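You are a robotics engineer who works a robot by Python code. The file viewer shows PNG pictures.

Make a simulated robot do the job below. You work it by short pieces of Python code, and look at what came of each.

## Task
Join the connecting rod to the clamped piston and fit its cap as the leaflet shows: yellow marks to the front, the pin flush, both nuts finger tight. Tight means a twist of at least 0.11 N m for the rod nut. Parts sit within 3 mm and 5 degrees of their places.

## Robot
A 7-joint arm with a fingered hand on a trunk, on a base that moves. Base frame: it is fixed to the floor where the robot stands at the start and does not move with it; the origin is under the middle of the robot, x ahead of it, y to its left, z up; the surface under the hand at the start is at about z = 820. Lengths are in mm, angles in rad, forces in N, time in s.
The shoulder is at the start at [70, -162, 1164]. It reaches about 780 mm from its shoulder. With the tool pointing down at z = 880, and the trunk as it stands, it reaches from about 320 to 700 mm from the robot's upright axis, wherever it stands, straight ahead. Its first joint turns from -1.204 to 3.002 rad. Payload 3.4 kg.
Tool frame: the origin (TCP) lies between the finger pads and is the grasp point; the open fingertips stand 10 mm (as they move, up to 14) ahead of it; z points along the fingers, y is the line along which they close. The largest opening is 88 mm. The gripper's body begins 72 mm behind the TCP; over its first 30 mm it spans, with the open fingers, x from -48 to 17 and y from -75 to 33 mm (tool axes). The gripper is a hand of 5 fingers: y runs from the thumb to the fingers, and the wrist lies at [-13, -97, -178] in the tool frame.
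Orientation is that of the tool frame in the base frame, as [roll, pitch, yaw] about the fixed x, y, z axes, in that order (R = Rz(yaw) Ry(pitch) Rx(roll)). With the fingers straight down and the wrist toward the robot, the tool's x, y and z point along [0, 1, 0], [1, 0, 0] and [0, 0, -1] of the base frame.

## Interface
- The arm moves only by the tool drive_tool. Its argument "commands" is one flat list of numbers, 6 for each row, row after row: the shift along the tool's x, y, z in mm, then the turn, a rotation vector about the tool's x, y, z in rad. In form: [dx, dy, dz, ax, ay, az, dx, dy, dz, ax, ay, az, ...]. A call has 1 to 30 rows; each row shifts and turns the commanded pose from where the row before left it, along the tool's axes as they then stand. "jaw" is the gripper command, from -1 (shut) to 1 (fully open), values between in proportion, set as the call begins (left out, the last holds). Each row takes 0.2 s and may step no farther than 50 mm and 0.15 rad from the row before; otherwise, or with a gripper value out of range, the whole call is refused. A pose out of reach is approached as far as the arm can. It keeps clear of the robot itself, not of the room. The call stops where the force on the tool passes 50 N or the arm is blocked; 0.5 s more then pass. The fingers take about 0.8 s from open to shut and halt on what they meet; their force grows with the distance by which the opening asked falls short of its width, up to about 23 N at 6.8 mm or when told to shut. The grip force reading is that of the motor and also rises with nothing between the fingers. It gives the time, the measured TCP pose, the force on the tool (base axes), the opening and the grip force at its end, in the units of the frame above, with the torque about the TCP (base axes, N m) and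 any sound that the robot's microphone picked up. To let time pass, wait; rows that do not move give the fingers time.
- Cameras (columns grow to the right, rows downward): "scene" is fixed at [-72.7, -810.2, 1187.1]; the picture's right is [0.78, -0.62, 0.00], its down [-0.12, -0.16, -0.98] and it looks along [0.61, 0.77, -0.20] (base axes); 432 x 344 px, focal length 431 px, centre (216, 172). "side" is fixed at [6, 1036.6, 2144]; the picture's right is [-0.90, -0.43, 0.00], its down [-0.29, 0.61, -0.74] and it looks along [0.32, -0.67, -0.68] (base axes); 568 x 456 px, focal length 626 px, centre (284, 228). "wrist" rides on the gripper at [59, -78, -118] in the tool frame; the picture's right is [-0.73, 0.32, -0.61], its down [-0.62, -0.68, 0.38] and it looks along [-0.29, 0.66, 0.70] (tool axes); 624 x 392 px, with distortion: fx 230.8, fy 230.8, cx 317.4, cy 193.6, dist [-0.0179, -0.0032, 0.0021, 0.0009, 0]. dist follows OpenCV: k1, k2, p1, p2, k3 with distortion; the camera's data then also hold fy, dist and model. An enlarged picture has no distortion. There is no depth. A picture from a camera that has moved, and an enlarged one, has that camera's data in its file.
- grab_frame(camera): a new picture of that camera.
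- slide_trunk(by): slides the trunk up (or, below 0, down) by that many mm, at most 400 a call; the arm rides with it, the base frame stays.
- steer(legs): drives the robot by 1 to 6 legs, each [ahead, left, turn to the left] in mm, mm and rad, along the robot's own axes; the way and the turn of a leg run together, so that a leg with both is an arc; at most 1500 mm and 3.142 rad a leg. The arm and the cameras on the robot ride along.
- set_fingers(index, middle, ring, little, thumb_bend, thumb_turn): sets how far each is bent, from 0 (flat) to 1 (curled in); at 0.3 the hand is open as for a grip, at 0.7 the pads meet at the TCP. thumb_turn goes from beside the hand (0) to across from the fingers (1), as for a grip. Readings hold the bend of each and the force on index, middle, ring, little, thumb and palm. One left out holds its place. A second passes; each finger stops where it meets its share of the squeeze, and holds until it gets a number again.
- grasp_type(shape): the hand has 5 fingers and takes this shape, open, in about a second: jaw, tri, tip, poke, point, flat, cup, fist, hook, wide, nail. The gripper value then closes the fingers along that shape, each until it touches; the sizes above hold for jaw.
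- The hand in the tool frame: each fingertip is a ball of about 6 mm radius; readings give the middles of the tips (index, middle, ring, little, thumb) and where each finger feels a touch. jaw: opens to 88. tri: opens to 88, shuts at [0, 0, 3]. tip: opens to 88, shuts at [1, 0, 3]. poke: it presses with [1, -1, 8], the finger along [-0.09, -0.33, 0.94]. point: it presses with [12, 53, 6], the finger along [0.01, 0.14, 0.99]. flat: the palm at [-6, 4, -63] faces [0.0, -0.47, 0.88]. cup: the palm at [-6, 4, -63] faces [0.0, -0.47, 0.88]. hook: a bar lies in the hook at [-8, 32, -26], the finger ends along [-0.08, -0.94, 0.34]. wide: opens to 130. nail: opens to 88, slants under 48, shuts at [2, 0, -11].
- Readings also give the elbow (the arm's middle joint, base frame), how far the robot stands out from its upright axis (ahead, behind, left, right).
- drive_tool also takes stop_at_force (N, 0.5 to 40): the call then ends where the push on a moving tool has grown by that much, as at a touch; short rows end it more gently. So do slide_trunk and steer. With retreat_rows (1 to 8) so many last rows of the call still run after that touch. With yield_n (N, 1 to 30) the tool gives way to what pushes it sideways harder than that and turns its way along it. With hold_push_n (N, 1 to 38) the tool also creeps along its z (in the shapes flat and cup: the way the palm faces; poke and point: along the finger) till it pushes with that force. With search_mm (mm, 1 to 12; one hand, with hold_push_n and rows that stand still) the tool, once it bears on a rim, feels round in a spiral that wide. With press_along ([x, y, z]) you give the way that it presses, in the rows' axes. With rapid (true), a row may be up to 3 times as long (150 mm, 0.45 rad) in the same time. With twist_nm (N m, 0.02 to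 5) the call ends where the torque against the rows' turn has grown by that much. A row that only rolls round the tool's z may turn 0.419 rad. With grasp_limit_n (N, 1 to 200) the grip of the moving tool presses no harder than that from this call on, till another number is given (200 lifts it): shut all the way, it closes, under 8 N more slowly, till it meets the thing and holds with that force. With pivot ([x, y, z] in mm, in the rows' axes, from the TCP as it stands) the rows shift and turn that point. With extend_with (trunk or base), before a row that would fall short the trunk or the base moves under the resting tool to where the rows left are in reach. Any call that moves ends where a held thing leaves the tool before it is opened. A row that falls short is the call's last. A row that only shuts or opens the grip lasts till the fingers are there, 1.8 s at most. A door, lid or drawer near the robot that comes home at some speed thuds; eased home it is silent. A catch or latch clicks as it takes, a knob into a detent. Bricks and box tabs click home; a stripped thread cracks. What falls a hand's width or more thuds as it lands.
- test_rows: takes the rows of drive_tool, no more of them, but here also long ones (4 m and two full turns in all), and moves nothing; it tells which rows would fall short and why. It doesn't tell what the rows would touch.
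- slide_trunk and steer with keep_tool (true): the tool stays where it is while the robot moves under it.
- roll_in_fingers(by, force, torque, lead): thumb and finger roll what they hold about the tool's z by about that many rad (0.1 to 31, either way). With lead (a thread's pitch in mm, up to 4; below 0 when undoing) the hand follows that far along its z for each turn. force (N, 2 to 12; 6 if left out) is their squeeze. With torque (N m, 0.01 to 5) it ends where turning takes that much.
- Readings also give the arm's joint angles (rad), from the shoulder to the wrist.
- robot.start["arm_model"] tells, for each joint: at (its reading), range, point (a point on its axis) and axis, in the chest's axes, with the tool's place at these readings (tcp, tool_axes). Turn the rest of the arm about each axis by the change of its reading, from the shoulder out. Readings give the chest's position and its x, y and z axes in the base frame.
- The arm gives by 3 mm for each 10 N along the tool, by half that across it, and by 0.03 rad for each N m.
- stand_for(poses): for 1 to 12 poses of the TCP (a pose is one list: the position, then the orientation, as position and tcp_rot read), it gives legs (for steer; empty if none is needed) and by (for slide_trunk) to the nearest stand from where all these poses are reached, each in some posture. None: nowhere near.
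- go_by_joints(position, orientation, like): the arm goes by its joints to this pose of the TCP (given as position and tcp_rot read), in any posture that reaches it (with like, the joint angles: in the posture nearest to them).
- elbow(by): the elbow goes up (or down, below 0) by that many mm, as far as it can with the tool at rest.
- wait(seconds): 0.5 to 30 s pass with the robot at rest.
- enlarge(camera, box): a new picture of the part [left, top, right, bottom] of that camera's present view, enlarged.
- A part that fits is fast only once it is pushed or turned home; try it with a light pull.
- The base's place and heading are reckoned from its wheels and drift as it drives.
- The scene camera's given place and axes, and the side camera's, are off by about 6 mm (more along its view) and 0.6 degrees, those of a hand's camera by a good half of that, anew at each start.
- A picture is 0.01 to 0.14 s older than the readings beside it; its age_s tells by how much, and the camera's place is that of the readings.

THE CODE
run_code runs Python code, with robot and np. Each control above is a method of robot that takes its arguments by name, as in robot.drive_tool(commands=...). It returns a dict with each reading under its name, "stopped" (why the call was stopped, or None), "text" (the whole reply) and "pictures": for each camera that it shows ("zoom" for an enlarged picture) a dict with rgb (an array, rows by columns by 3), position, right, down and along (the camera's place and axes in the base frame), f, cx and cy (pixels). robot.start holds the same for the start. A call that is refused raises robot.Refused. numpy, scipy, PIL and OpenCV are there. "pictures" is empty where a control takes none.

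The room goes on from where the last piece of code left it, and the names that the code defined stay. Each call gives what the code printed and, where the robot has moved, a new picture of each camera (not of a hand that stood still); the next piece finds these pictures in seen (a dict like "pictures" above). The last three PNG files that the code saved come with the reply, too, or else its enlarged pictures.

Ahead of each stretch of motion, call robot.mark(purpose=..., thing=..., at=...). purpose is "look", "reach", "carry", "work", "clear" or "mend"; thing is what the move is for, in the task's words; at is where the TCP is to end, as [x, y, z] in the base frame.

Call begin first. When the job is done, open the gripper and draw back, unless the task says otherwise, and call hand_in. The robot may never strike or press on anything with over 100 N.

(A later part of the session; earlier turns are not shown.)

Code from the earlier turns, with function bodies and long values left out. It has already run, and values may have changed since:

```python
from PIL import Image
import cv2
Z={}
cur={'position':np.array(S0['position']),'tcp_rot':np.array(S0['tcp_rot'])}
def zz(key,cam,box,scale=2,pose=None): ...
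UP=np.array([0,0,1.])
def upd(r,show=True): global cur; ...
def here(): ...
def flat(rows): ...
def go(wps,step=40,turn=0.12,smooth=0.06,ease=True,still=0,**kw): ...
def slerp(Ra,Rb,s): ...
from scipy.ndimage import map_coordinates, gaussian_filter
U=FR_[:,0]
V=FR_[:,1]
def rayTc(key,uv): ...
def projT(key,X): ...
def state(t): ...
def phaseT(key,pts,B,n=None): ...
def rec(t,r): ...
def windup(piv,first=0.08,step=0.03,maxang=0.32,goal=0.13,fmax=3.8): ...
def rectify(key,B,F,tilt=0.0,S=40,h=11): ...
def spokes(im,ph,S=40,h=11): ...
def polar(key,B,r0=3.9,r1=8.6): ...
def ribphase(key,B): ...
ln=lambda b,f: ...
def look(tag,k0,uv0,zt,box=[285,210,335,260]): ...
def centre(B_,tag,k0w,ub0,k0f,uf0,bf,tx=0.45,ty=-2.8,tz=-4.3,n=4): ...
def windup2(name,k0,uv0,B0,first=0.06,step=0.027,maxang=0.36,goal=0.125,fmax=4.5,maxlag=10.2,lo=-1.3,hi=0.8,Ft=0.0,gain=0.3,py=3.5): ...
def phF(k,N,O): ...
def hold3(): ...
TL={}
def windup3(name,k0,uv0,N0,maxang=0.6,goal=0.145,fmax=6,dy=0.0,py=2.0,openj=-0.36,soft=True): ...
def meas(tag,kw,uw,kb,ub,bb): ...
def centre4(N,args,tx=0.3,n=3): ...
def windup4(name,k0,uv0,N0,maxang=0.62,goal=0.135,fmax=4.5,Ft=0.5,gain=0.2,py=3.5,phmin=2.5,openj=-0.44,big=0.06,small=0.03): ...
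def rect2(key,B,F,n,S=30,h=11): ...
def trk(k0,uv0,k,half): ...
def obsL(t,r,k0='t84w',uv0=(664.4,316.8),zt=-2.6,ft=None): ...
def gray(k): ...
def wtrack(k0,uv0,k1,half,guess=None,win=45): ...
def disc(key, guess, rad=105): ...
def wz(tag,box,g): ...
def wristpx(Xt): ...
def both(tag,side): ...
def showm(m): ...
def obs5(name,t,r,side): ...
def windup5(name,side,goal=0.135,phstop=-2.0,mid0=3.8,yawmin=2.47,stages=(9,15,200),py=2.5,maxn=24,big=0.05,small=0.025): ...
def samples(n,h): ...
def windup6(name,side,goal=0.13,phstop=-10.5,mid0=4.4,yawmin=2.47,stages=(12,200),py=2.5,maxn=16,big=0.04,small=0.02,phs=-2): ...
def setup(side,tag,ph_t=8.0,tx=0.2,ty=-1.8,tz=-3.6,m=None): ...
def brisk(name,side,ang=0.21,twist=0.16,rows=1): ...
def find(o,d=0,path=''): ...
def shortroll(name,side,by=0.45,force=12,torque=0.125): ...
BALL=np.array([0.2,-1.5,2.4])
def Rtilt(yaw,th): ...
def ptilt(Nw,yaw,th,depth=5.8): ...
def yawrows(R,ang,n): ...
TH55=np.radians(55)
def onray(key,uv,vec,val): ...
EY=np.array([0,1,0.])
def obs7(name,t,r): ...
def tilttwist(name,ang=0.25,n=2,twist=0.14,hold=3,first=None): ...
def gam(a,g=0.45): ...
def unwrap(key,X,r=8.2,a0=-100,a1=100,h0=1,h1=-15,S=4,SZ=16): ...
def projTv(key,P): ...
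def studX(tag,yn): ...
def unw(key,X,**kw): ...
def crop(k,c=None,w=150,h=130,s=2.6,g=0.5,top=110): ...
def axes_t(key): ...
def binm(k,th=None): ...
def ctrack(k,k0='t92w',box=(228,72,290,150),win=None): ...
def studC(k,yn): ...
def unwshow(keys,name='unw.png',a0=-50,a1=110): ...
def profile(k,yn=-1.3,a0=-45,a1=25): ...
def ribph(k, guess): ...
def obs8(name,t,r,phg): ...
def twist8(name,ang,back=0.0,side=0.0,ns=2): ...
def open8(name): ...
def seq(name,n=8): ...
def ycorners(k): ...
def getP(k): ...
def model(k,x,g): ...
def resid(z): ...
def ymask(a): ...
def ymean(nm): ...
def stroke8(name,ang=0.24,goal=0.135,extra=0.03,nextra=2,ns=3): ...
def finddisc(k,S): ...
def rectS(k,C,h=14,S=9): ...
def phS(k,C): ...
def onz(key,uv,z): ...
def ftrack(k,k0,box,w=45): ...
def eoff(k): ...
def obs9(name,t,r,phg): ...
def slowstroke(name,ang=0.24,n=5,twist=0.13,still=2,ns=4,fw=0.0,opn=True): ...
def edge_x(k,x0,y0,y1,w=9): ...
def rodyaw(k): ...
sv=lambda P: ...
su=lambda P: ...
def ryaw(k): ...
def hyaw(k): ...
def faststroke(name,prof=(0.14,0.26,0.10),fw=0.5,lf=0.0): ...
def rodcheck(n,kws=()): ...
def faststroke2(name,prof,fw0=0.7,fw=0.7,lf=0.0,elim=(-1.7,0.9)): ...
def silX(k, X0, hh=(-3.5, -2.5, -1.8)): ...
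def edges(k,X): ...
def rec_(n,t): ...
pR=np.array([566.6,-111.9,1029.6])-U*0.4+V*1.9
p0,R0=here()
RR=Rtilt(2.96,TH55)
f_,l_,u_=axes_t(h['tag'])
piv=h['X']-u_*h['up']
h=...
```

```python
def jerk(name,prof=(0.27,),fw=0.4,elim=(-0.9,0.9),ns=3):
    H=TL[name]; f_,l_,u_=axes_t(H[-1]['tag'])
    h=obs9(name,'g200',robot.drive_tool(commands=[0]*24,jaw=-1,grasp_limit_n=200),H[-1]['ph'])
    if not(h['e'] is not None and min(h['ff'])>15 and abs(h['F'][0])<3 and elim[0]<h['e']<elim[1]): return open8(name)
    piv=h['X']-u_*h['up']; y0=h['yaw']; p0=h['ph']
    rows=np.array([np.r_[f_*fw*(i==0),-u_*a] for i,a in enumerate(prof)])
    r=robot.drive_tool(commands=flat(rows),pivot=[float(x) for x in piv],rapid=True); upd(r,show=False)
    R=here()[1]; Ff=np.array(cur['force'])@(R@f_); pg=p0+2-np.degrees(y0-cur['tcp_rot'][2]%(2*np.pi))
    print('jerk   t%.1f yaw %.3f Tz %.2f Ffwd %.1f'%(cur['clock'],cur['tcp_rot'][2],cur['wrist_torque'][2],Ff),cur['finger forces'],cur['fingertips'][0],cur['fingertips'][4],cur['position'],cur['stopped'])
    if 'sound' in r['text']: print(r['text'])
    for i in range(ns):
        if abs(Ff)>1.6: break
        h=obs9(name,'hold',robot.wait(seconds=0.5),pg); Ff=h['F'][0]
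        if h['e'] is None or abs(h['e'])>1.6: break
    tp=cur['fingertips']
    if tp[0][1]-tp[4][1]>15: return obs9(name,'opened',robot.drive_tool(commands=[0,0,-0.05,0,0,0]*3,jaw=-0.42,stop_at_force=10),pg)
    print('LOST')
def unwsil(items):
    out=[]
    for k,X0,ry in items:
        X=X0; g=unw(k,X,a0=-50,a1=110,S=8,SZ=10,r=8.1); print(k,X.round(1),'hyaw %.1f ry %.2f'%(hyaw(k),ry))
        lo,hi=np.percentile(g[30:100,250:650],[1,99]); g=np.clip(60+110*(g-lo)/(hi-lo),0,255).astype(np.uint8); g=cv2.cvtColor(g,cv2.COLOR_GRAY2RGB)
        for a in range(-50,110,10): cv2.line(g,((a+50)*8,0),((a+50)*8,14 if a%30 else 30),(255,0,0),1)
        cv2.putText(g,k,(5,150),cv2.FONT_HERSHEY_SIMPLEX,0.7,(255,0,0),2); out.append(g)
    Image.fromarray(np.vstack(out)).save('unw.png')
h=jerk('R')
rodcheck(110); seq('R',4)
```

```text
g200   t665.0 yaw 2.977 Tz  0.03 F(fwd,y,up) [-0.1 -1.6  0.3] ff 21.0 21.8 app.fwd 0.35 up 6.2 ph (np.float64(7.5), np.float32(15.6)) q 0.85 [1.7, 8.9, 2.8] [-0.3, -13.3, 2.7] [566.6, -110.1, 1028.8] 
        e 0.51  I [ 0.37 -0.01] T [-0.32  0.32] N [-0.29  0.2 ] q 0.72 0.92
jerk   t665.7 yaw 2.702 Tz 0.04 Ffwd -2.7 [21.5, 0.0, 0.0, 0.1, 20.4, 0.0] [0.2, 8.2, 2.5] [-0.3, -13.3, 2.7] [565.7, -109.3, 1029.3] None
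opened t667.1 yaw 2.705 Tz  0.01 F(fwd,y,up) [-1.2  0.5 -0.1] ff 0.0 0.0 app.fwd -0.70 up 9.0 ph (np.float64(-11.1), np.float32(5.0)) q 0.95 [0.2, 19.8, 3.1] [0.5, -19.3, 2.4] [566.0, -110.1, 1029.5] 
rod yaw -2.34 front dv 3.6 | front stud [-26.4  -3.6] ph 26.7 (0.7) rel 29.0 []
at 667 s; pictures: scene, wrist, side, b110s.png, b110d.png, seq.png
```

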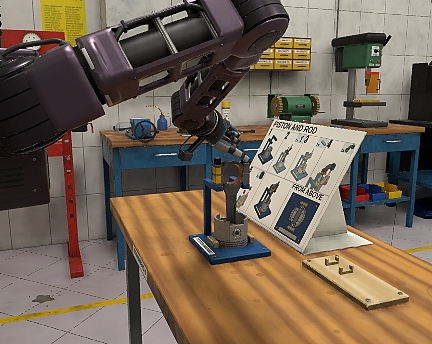

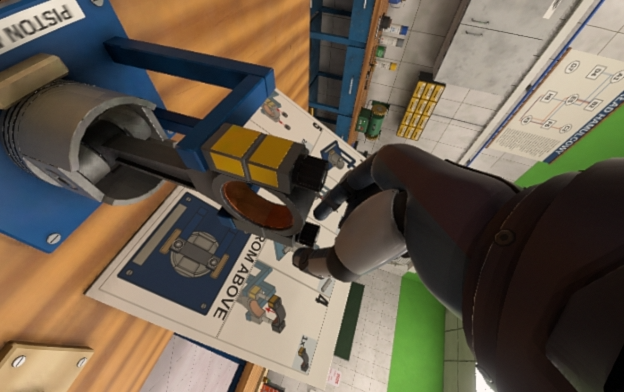

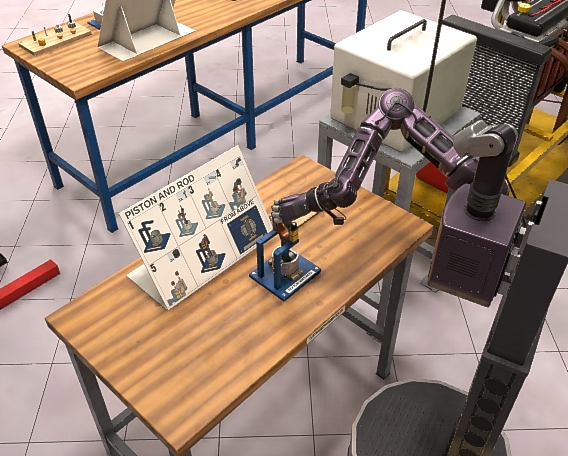

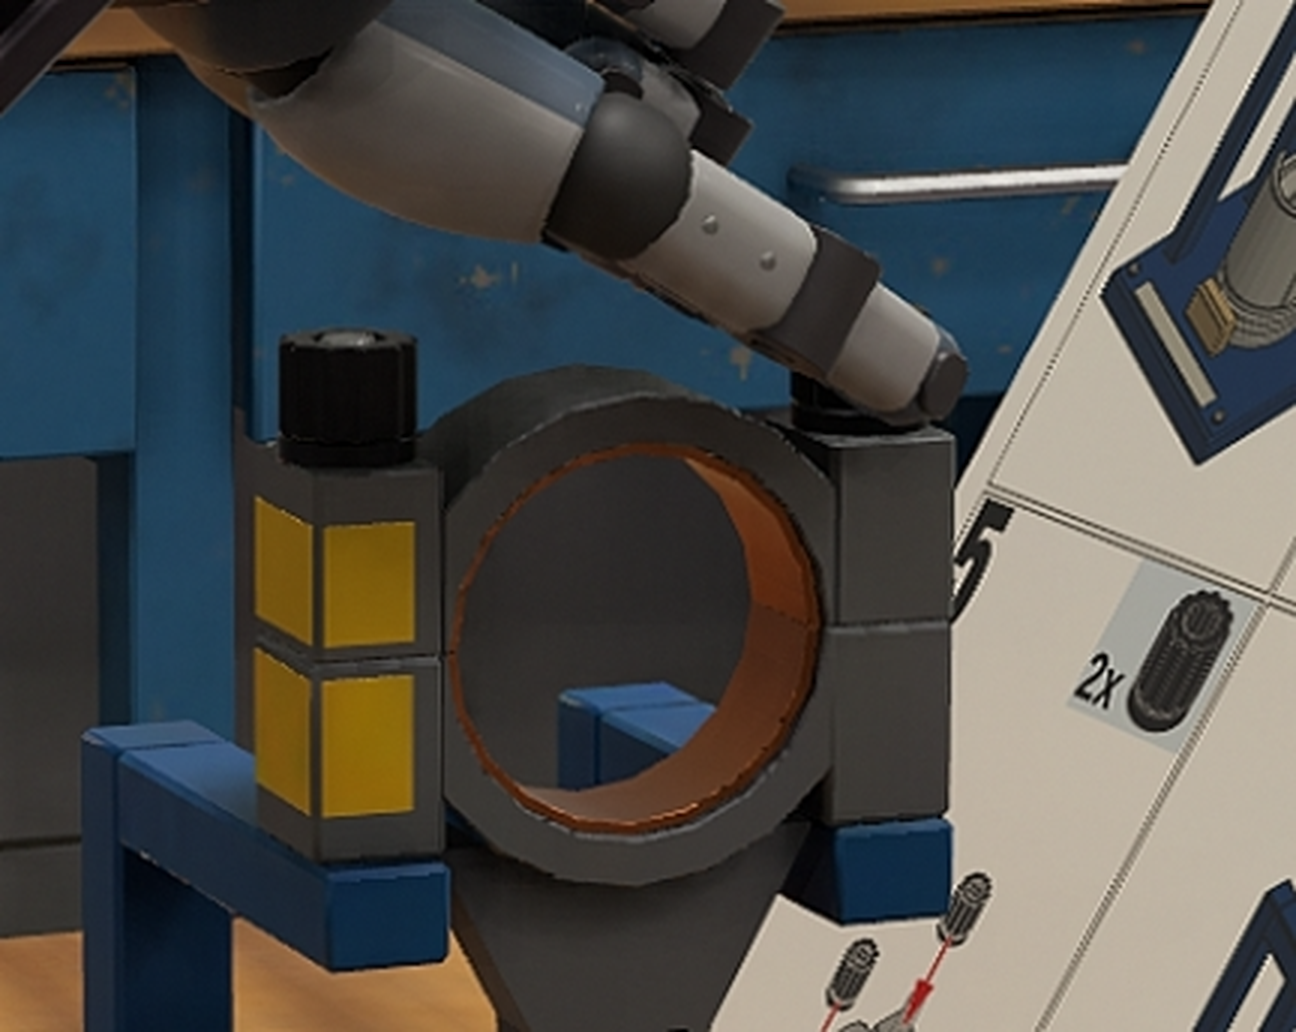

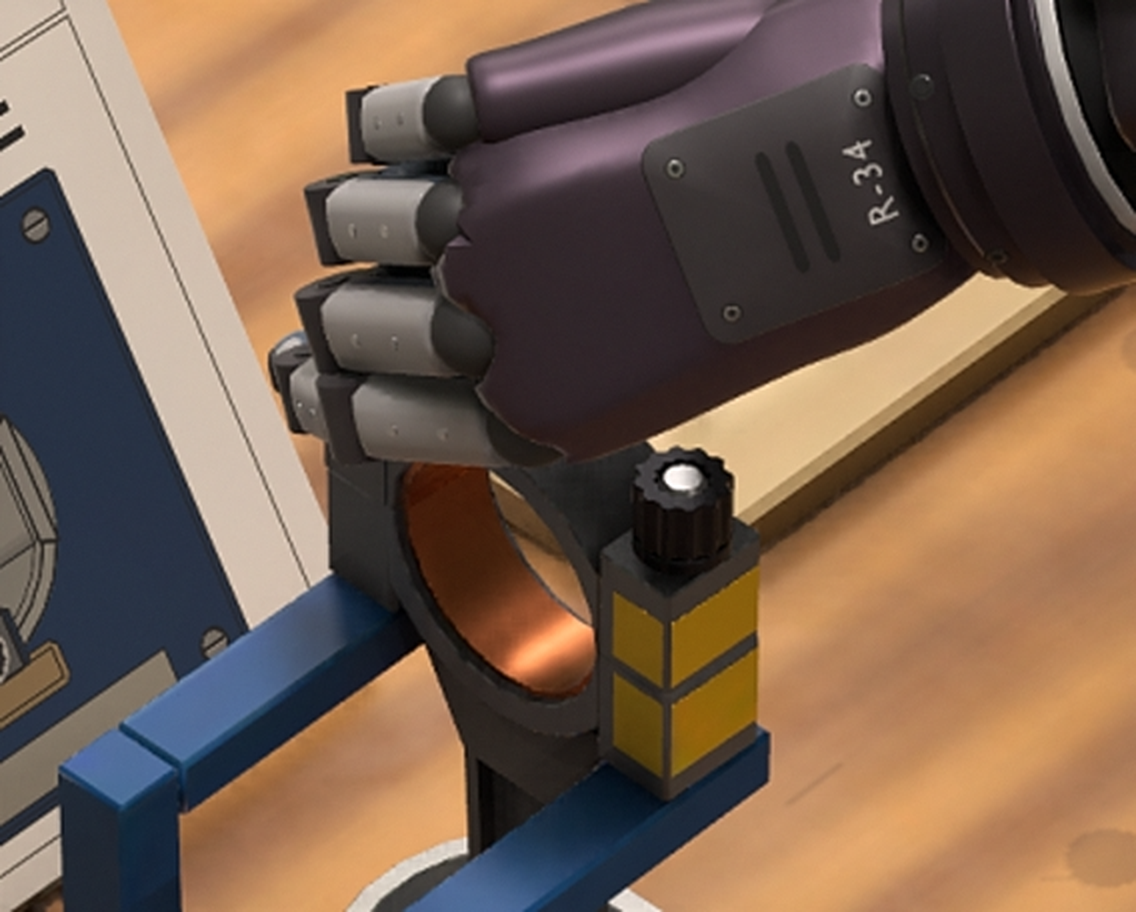

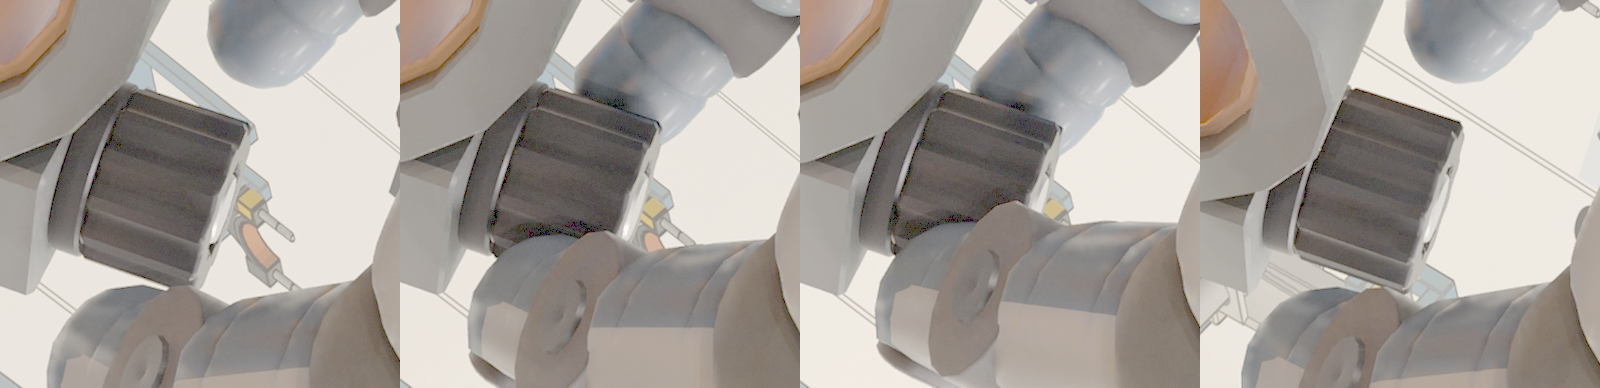

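```python
def silX(k,X0,hh=(-4,-3,-2)):
    f_,l_,u_=axes_t(k); g=binm(k); C=rayTc(k,(600,400))[0]; X=X0.copy()
    for it in range(3):
        d=X-C; d-=u_*(d@u_); d/=np.linalg.norm(d); n=np.cross(u_,d); s=np.arange(-12,12.01,0.02); prof=0
        for h_ in hh:
            uv=projT(k,X+u_*h_+s[:,None]*n)/2-0.5; prof=prof+map_coordinates(g,[uv[:,1],uv[:,0]],order=1,mode='nearest')/len(hh)
        lo=np.median(prof[abs(s)<4]); br=prof>lo+45; i0=np.argmin(abs(s))
        a=s[np.nonzero(br[:i0])[0].max()]; b=s[i0+np.nonzero(br[i0:])[0].min()]; X=X+n*(a+b)/2
    return X,round(b-a,2)
def nutX(k,yn=-1.3):
    # height from the nut's top end, then centre between the outlines
    d,q=ftrack(k,'P_1',(345,135,405,270),w=80); X0=onray(k,projT('P_1',studC('P_1',-1.3)[0])[0]+2*d,EY,yn)
    X,w=silX(k,X0); return X,w,q
items=[]
for k,ry in [('P_0',-0.79),('P_1',-0.79),('Q_0',-0.23),('Q_5',-2.92),('R_1',-2.92),('R_4',-2.34)]:
    X,w,q=nutX(k); print(k,w,q); items.append((k,X,ry))
unwsil(items)
```

```text
P_0 15.96 0.92
P_1 15.56 1.0
Q_0 15.94 0.95
Q_5 16.0 0.83
R_1 16.2 0.82
R_4 15.44 0.8
P_0 [-1.  -1.1  0.5] hyaw 15.2 ry -0.79
P_1 [-5.4 -1.  -0.6] hyaw 14.4 ry -0.79
Q_0 [-2.2 -1.1 -0.9] hyaw 12.9 ry -0.23
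Q_5 [  1.2  -1.3 -10.3] hyaw -20.3 ry -2.92
R_1 [-3.3 -0.9  0.6] hyaw 7.9 ry -2.92
R_4 [-4.4 -1.1 -1.8] hyaw -7.0 ry -2.34
at 667 s; pictures: unw.png
```

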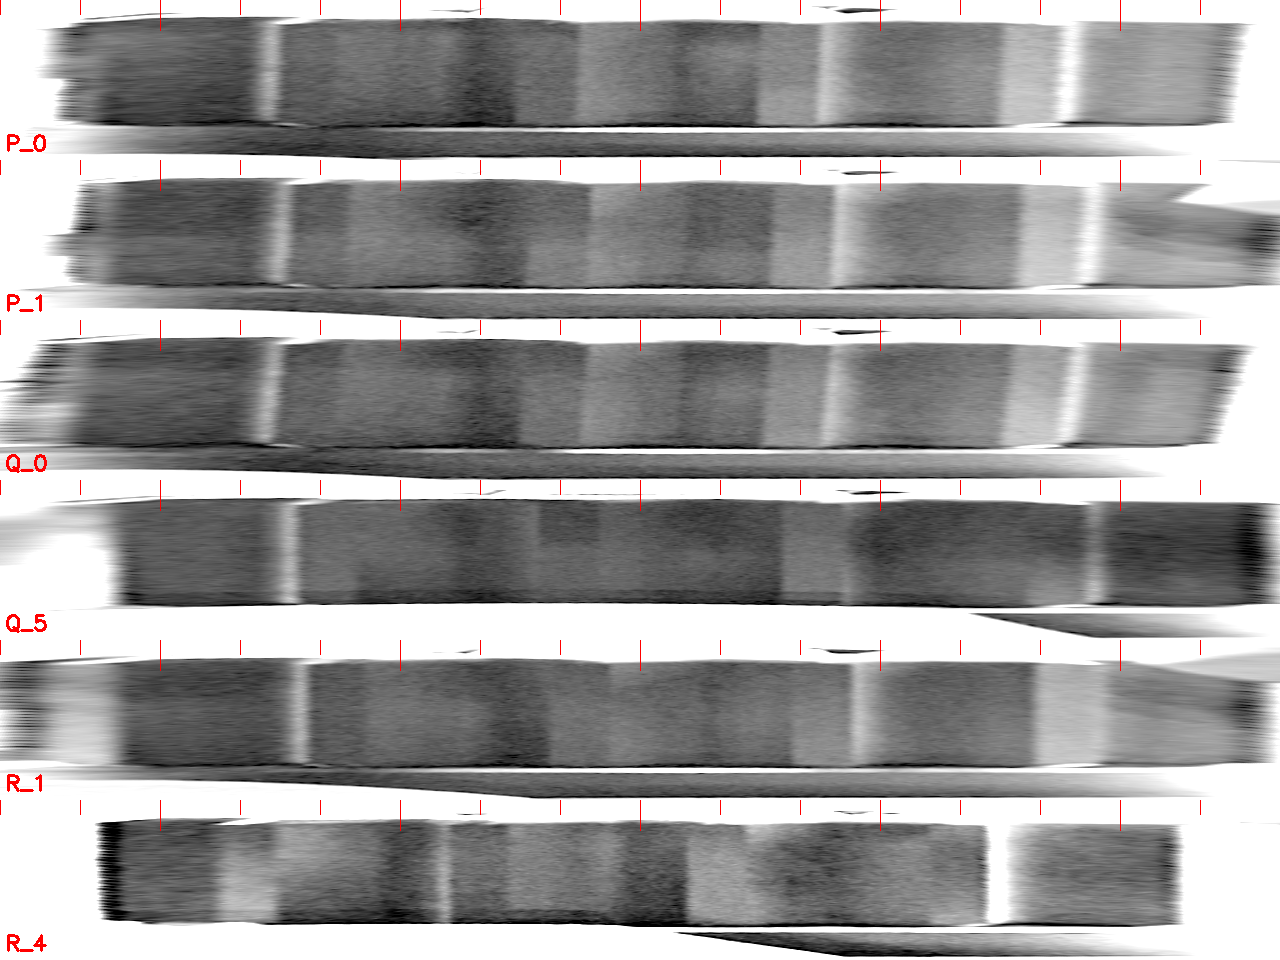

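```python
robot.mark(purpose='work',thing='first rod nut',at=[567,-111,1029])
X,w,q=nutX('R_4'); f_,l_,u_=axes_t('R_4'); up_=(X-BALL)@u_; piv=BALL+f_*0.3; print(up_,(X-BALL)@f_)
TL['S']=[]
rows=np.array([np.r_[u_*0.55+f_*0.1,u_*0.111]]*3+[np.zeros(6)])
h=obs9('S','open',robot.drive_tool(commands=flat(rows),pivot=[float(x) for x in piv],stop_at_force=8),10.5)
if -2.5<h['fwd']<2 and 3.5<h['up']<6.5:
    h=obs9('S','g7',robot.drive_tool(commands=[0]*18,jaw=-1,grasp_limit_n=7),h['ph'])
seq('S',4)
```

```text
6.150662267459557 -0.8107061578185052
open   t668.5 yaw 3.047 Tz  0.02 F(fwd,y,up) [ 0.8 -0.1  0.3] ff 0.0 0.0 app.fwd 1.96 up 3.3 ph (np.float64(10.9), np.float32(14.6)) q 0.89 [0.2, 19.8, 3.1] [0.5, -19.3, 2.4] [564.6, -110.9, 1032.5]
at 668 s; pictures: scene, wrist, side, seq.png
```

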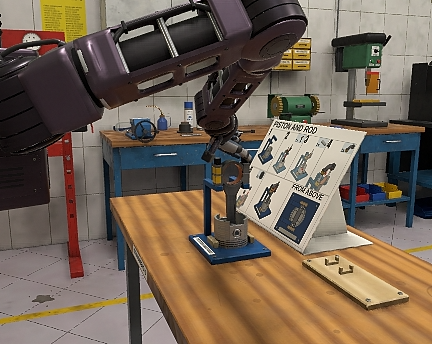

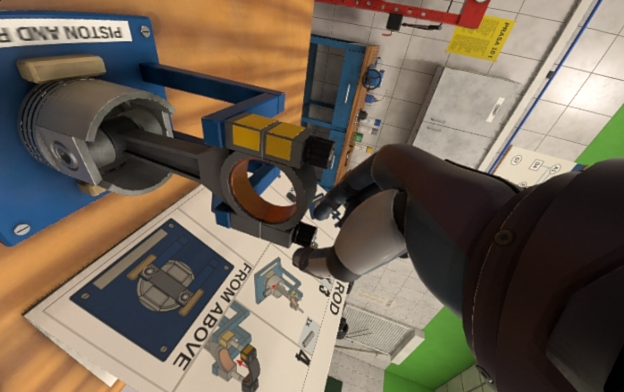

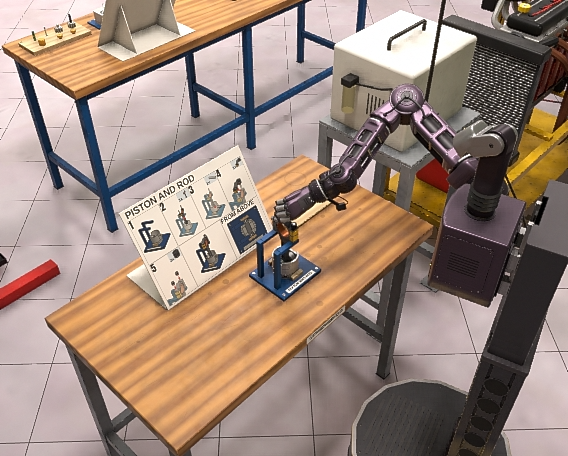

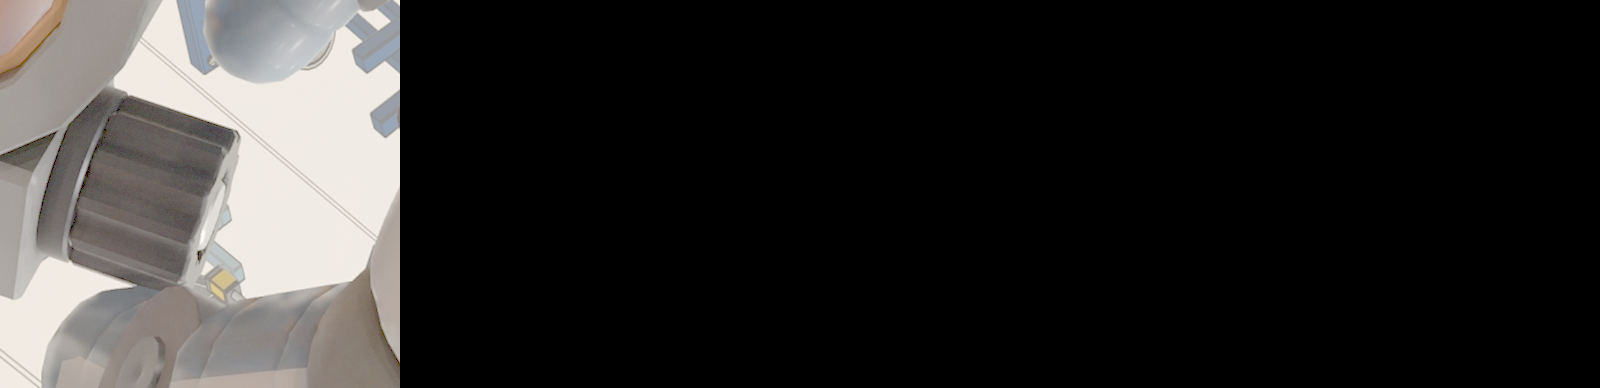

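```python
f_,l_,u_=axes_t(h['tag'])
h=obs9('S','g7',robot.drive_tool(commands=flat(np.array([np.r_[f_*2.0-u_*0.6,0,0,0],np.zeros(6),np.zeros(6),np.zeros(6)])),jaw=-1,grasp_limit_n=7),10.5)
zz('b111s','scene',[205,140,262,195],3,'p108'); print(ryaw('b111s'))
Image.fromarray(np.hstack([gam(np.asarray(Z[k]['rgb'])) for k in ['P_2',h['tag']]])).save('cmp.png')
```

```text
g7     t669.7 yaw 3.045 Tz  0.01 F(fwd,y,up) [-0.3  1.1 -0.2] ff 6.5 5.8 app.fwd -1.37 up 3.4 ph (np.float64(12.1), np.float32(14.5)) q 0.90 [1.1, 10.4, 3.3] [0.3, -13.9, 1.8] [569.0, -111.3, 1031.2] 
        e -3.32  I [-0.1  -0.02] T [-3.06  0.4 ] N [ 0.44 -2.64] q 0.64 0.88
(np.float64(-2.329707812004818), np.float64(3.630730894896313))
at 670 s; pictures: scene, wrist, side, b111s.png, cmp.png
```

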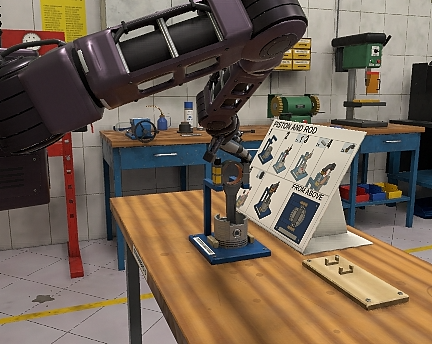

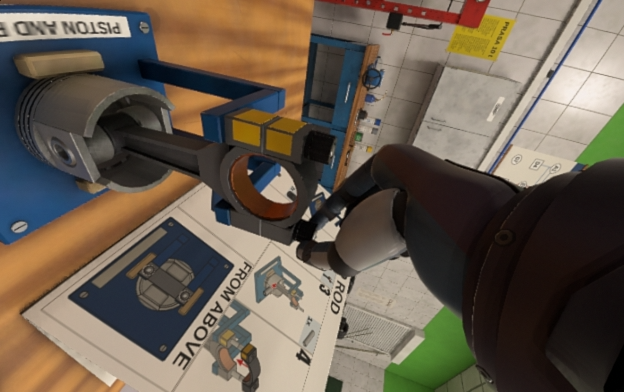

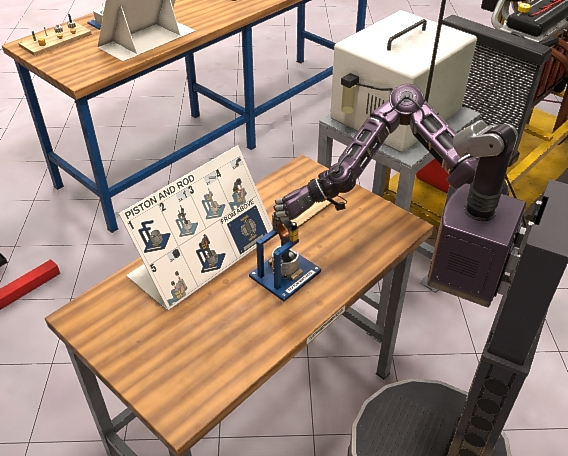

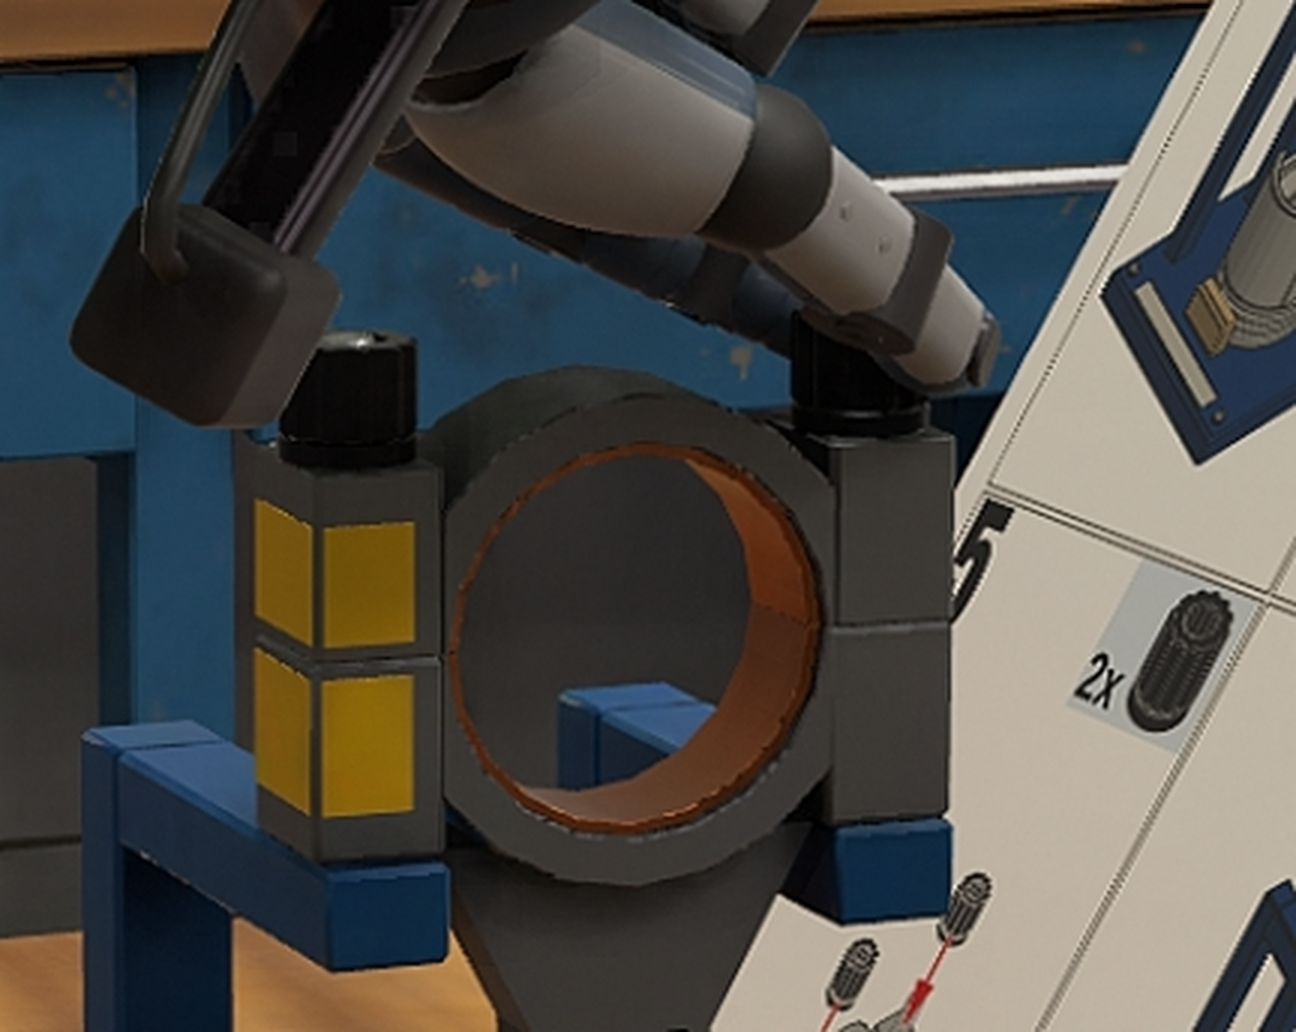

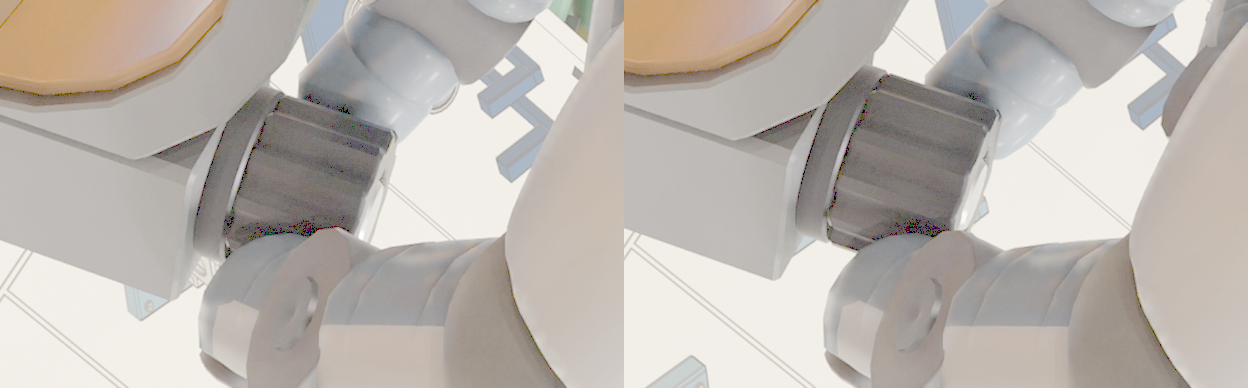

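```python
f_,l_,u_=axes_t(h['tag'])
def mf():
    R=here()[1]; F=np.array(cur.get('mean force',cur['force'])); return np.array([F@(R@f_),F@R[:,1],F[2]]).round(2)
h=obs9('S','down',robot.drive_tool(commands=flat(np.array([np.r_[-f_*0.8-u_*2.6,0,0,0]]))),11)
for i in range(3):
    h=obs9('S','wait',robot.wait(seconds=0.5),h['ph']); print('   mean F',mf())
seq('S',4)
```

```text
down   t670.3 yaw 3.040 Tz -0.02 F(fwd,y,up) [ 1.6 -0.8  3.4] ff 6.7 6.3 app.fwd -1.61 up 5.5 ph (np.float64(9.9), np.float32(12.6)) q 0.87 [1.1, 10.4, 3.3] [-1.1, -14.5, 2.6] [568.3, -110.5, 1030.2] 
        e -2.62  I [ 0.8  -0.47] T [-2.95  1.04] N [ 0.51 -0.76] q 0.76 0.89
wait   t670.8 yaw 3.040 Tz -0.01 F(fwd,y,up) [ 0.8 -0.9  2.7] ff 6.8 6.5 app.fwd -1.46 up 5.7 ph (np.float64(9.0), np.float32(12.2)) q 0.85 [1.1, 10.4, 3.3] [-1.1, -14.5, 2.6] [568.2, -110.5, 1030.0] 
        e -2.63  I [ 0.79 -0.41] T [-2.99  1.25] N [ 0.49 -0.5 ] q 0.75 0.88
   mean F [1.32 0.01 3.11]
wait   t671.3 yaw 3.040 Tz -0.02 F(fwd,y,up) [ 1.4 -0.5  3.5] ff 6.6 6.5 app.fwd -1.43 up 5.6 ph (np.float64(9.1), np.float32(12.2)) q 0.86 [1.1, 10.4, 3.3] [-1.1, -14.5, 2.6] [568.3, -110.5, 1030.1] 
        e -2.57  I [ 0.79 -0.41] T [-2.96  0.99] N [ 0.47 -0.61] q 0.75 0.89
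   mean F [1.21 0.46 2.9 ]
wait   t671.8 yaw 3.040 Tz  0.01 F(fwd,y,up) [ 1.8 -0.6  3.2] ff 6.6 6.5 app.fwd -1.41 up 5.5 ph (np.float64(9.4), np.float32(10.9)) q 0.85 [1.1, 10.4, 3.3] [-1.1, -14.5, 2.6] [568.3, -110.5, 1030.1] 
        e -2.52  I [ 0.8  -0.41] T [-2.96  0.97] N [ 0.45 -0.63] q 0.76 0.89
   mean F [ 1.01 -0.3   3.16]
at 672 s; pictures: scene, wrist, side, seq.png
```

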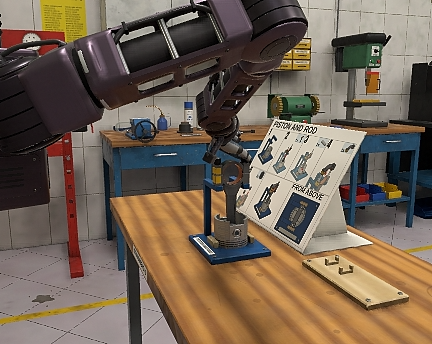

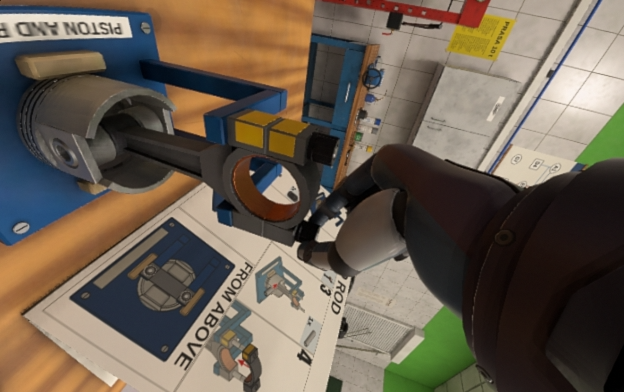

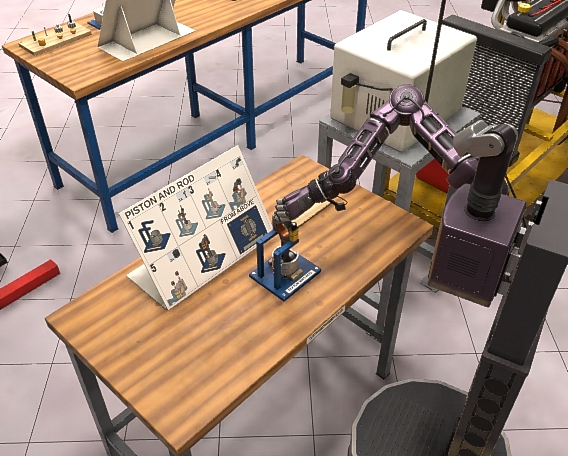

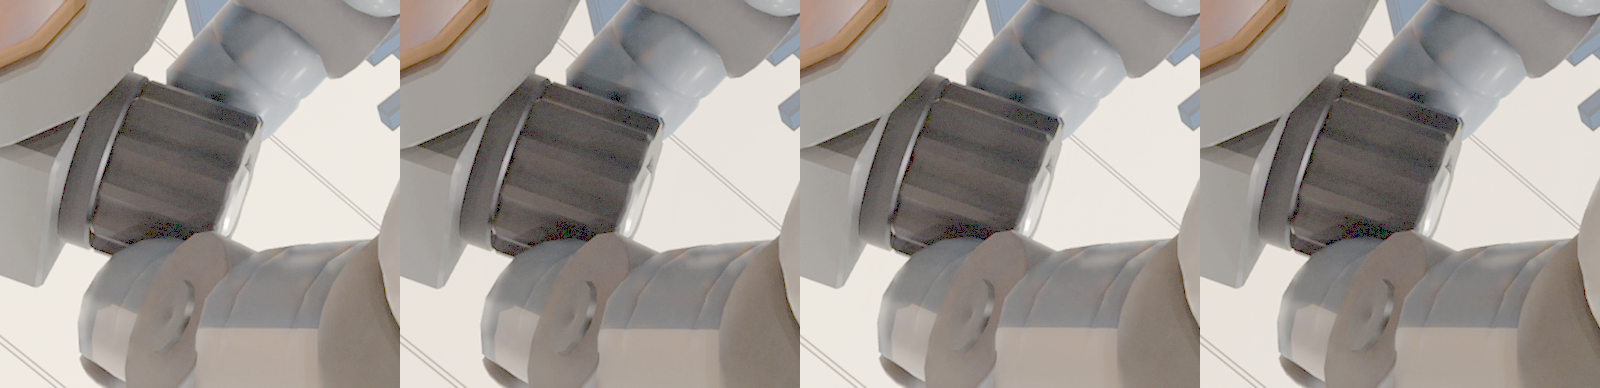

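```python
def step9(name,ang,fw=0.0,up=0.0,ns=0):
    h=TL[name][-1]; f_,l_,u_=axes_t(h['tag']); piv=BALL+f_*(h['e'] or 0)
    r=robot.drive_tool(commands=flat(np.array([np.r_[f_*fw+u_*up,-u_*ang]])),pivot=[float(x) for x in piv])
    h=obs9(name,'%.3f'%ang,r,h['ph']-np.degrees(ang)*0.7)
    for i in range(ns): h=obs9(name,'hold',robot.wait(seconds=0.5),h['ph'])
    return h
h=obs9('S','g200',robot.drive_tool(commands=[0]*24,jaw=-1,grasp_limit_n=200),h['ph'])
if h['e'] is not None and -2.6<h['e']<0.8 and abs(h['F'][0])<5:
    h=step9('S',0.03,fw=-0.3)
    if -2.6<h['e']<0.8 and abs(h['F'][0])<5: h=step9('S',0.03,fw=-0.3)
else: open8('S')
seq('S',4)
```

```text
g200   t672.7 yaw 3.040 Tz -0.05 F(fwd,y,up) [ 0.5 -1.5  3.2] ff 21.3 22.1 app.fwd -1.90 up 5.6 ph (np.float64(9.7), np.float32(12.6)) q 0.87 [1.2, 8.5, 3.1] [-0.7, -12.4, 2.0] [568.3, -110.7, 1030.0] 
        e -1.31  I [-0.02  0.12] T [-0.19  0.49] N [ 0.69 -0.56] q 0.75 0.90
0.030  t673.2 yaw 3.016 Tz  0.04 F(fwd,y,up) [ 1.4 -0.2  2.7] ff 21.6 21.7 app.fwd -1.88 up 6.0 ph (np.float64(8.5), np.float32(14.0)) q 0.86 [1.2, 8.5, 3.1] [-0.7, -12.4, 2.0] [568.0, -110.7, 1030.0] 
        e -0.93  I [-0.01  0.09] T [-0.14  0.56] N [ 0.49 -0.23] q 0.76 0.90
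0.030  t673.8 yaw 2.976 Tz  0.03 F(fwd,y,up) [ 1.2 -0.7  3.8] ff 21.7 22.2 app.fwd -1.90 up 6.3 ph (np.float64(6.2), np.float32(15.6)) q 0.85 [1.2, 8.5, 3.1] [-1.6, -12.7, 1.8] [568.2, -110.5, 1029.8] 
        e -0.95  I [ 0.   -0.01] T [-0.25  0.79] N [0.45 0.28] q 0.72 0.90
at 674 s; pictures: scene, wrist, side, seq.png
```

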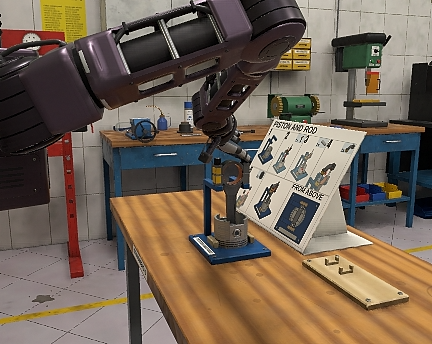

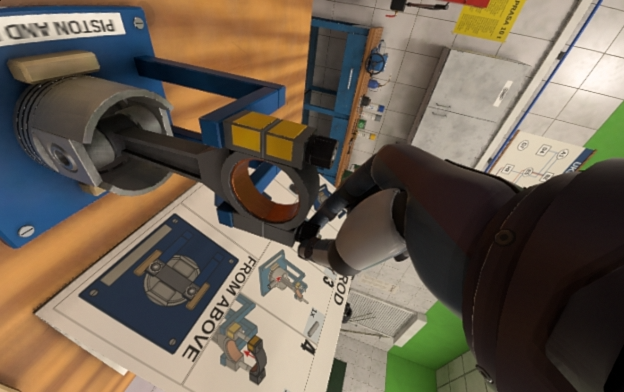

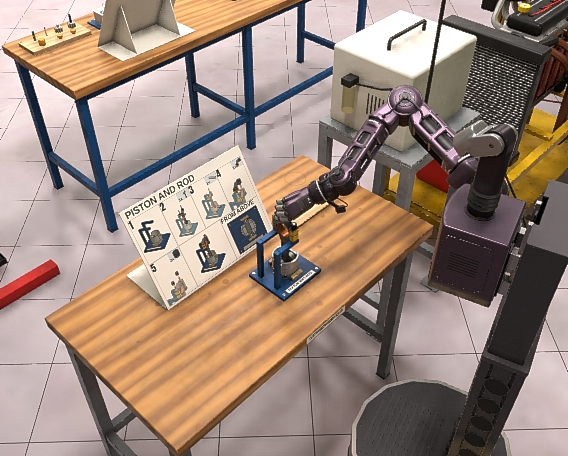

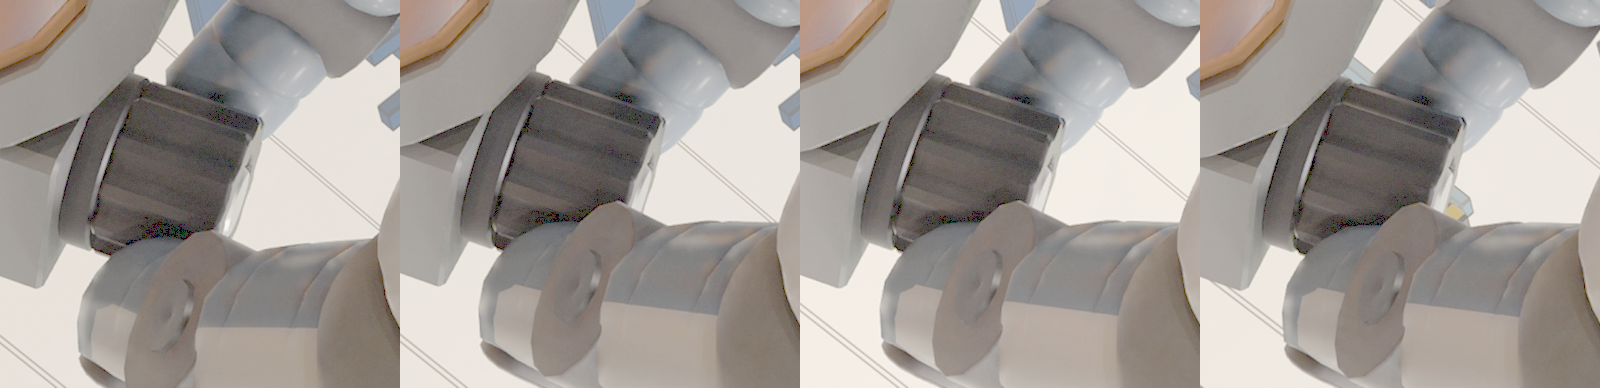

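```python
def steer9(name,n,ang=0.03,et=-0.1,goal=0.15,ns_at=0.1,gain=0.45):
    H=TL[name]; h=H[-1]
    for i in range(n):
        de=h['e']-H[-2]['e'] if H[-2].get('e') is not None and i else 0
        fw=float(np.clip(gain*(h['e']-et)+0.5*de,-0.6,0.6)); up=float(np.clip(0.08*h['F'][2],-0.3,0.3))
        h=step9(name,ang,fw=fw,up=up); print('        fw %.2f'%fw)
        if h['e'] is None or abs(h['e']-et)>1.7 or abs(h['F'][0])>5 or min(h['ff'])<16: print('drift'); return False
        if h['Tz']>=ns_at:
            h2=obs9(name,'hold',robot.wait(seconds=0.5),h['ph'])
            if (h['Tz']+h2['Tz'])/2>=goal: return True
    return None
res=steer9('S',4)
if res is False: open8('S')
seq('S',4)
```

```text
0.030  t674.4 yaw 2.952 Tz  0.08 F(fwd,y,up) [2.  0.7 3.1] ff 21.9 22.0 app.fwd -0.62 up 6.9 ph (np.float64(5.7), np.float32(16.1)) q 0.85 [1.2, 8.5, 3.1] [-1.6, -12.7, 1.8] [568.4, -111.0, 1029.1] 
        e -0.64  I [-0.02 -0.02] T [-0.37  0.99] N [0.19 0.78] q 0.73 0.90
        fw -0.38
0.030  t675.1 yaw 2.927 Tz  0.06 F(fwd,y,up) [ 3.1 -0.   1.9] ff 22.4 22.4 app.fwd -0.74 up 7.3 ph (np.float64(3.6), np.float32(15.0)) q 0.84 [1.2, 8.5, 3.1] [-1.6, -12.7, 1.8] [568.4, -111.2, 1029.1] 
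        e -0.71  I [ 0.03 -0.13] T [-0.33  0.97] N [0.28 0.94] q 0.80 0.90
        fw -0.09
0.030  t675.7 yaw 2.892 Tz  0.10 F(fwd,y,up) [2.4 0.7 1. ] ff 22.9 22.2 app.fwd -1.89 up 7.6 ph (np.float64(-2.3), np.float32(13.1)) q 0.85 [1.2, 8.5, 3.1] [-1.6, -12.7, 1.8] [568.3, -111.4, 1029.2] 
        e -1.55  I [ 0.11 -0.19] T [-0.28  0.93] N [0.86 1.61] q 0.79 0.90
        fw -0.31
hold   t676.2 yaw 2.892 Tz  0.09 F(fwd,y,up) [2.7 0.9 2.1] ff 22.8 22.3 app.fwd -1.56 up 7.7 ph (np.float64(-1.5), np.float32(12.5)) q 0.85 [1.2, 8.5, 3.1] [-1.6, -12.7, 1.8] [568.3, -111.4, 1029.1] 
        e -1.40  I [ 0.03 -0.15] T [-0.31  1.04] N [0.71 1.8 ] q 0.79 0.89
0.030  t676.7 yaw 2.867 Tz  0.10 F(fwd,y,up) [3.  1.1 2.3] ff 21.7 21.9 app.fwd -1.32 up 7.8 ph (np.float64(-0.8), np.float32(12.7)) q 0.88 [1.2, 8.5, 3.1] [-1.6, -12.7, 1.8] [568.0, -111.5, 1029.0] 
        e -1.14  I [-0.22  0.31] T [-0.24  0.92] N [0.46 1.97] q 0.75 0.89
        fw -0.60
hold   t677.2 yaw 2.865 Tz  0.11 F(fwd,y,up) [4.2 0.6 1.8] ff 21.7 21.6 app.fwd -1.64 up 7.9 ph (np.float64(-1.0), np.float32(13.5)) q 0.89 [1.2, 8.5, 3.1] [-1.6, -12.7, 1.8] [567.9, -111.5, 1029.0] 
        e -1.09  I [-0.18  0.17] T [-0.25  0.92] N [0.44 1.97] q 0.79 0.88
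at 677 s; pictures: scene, wrist, side, seq.png
```

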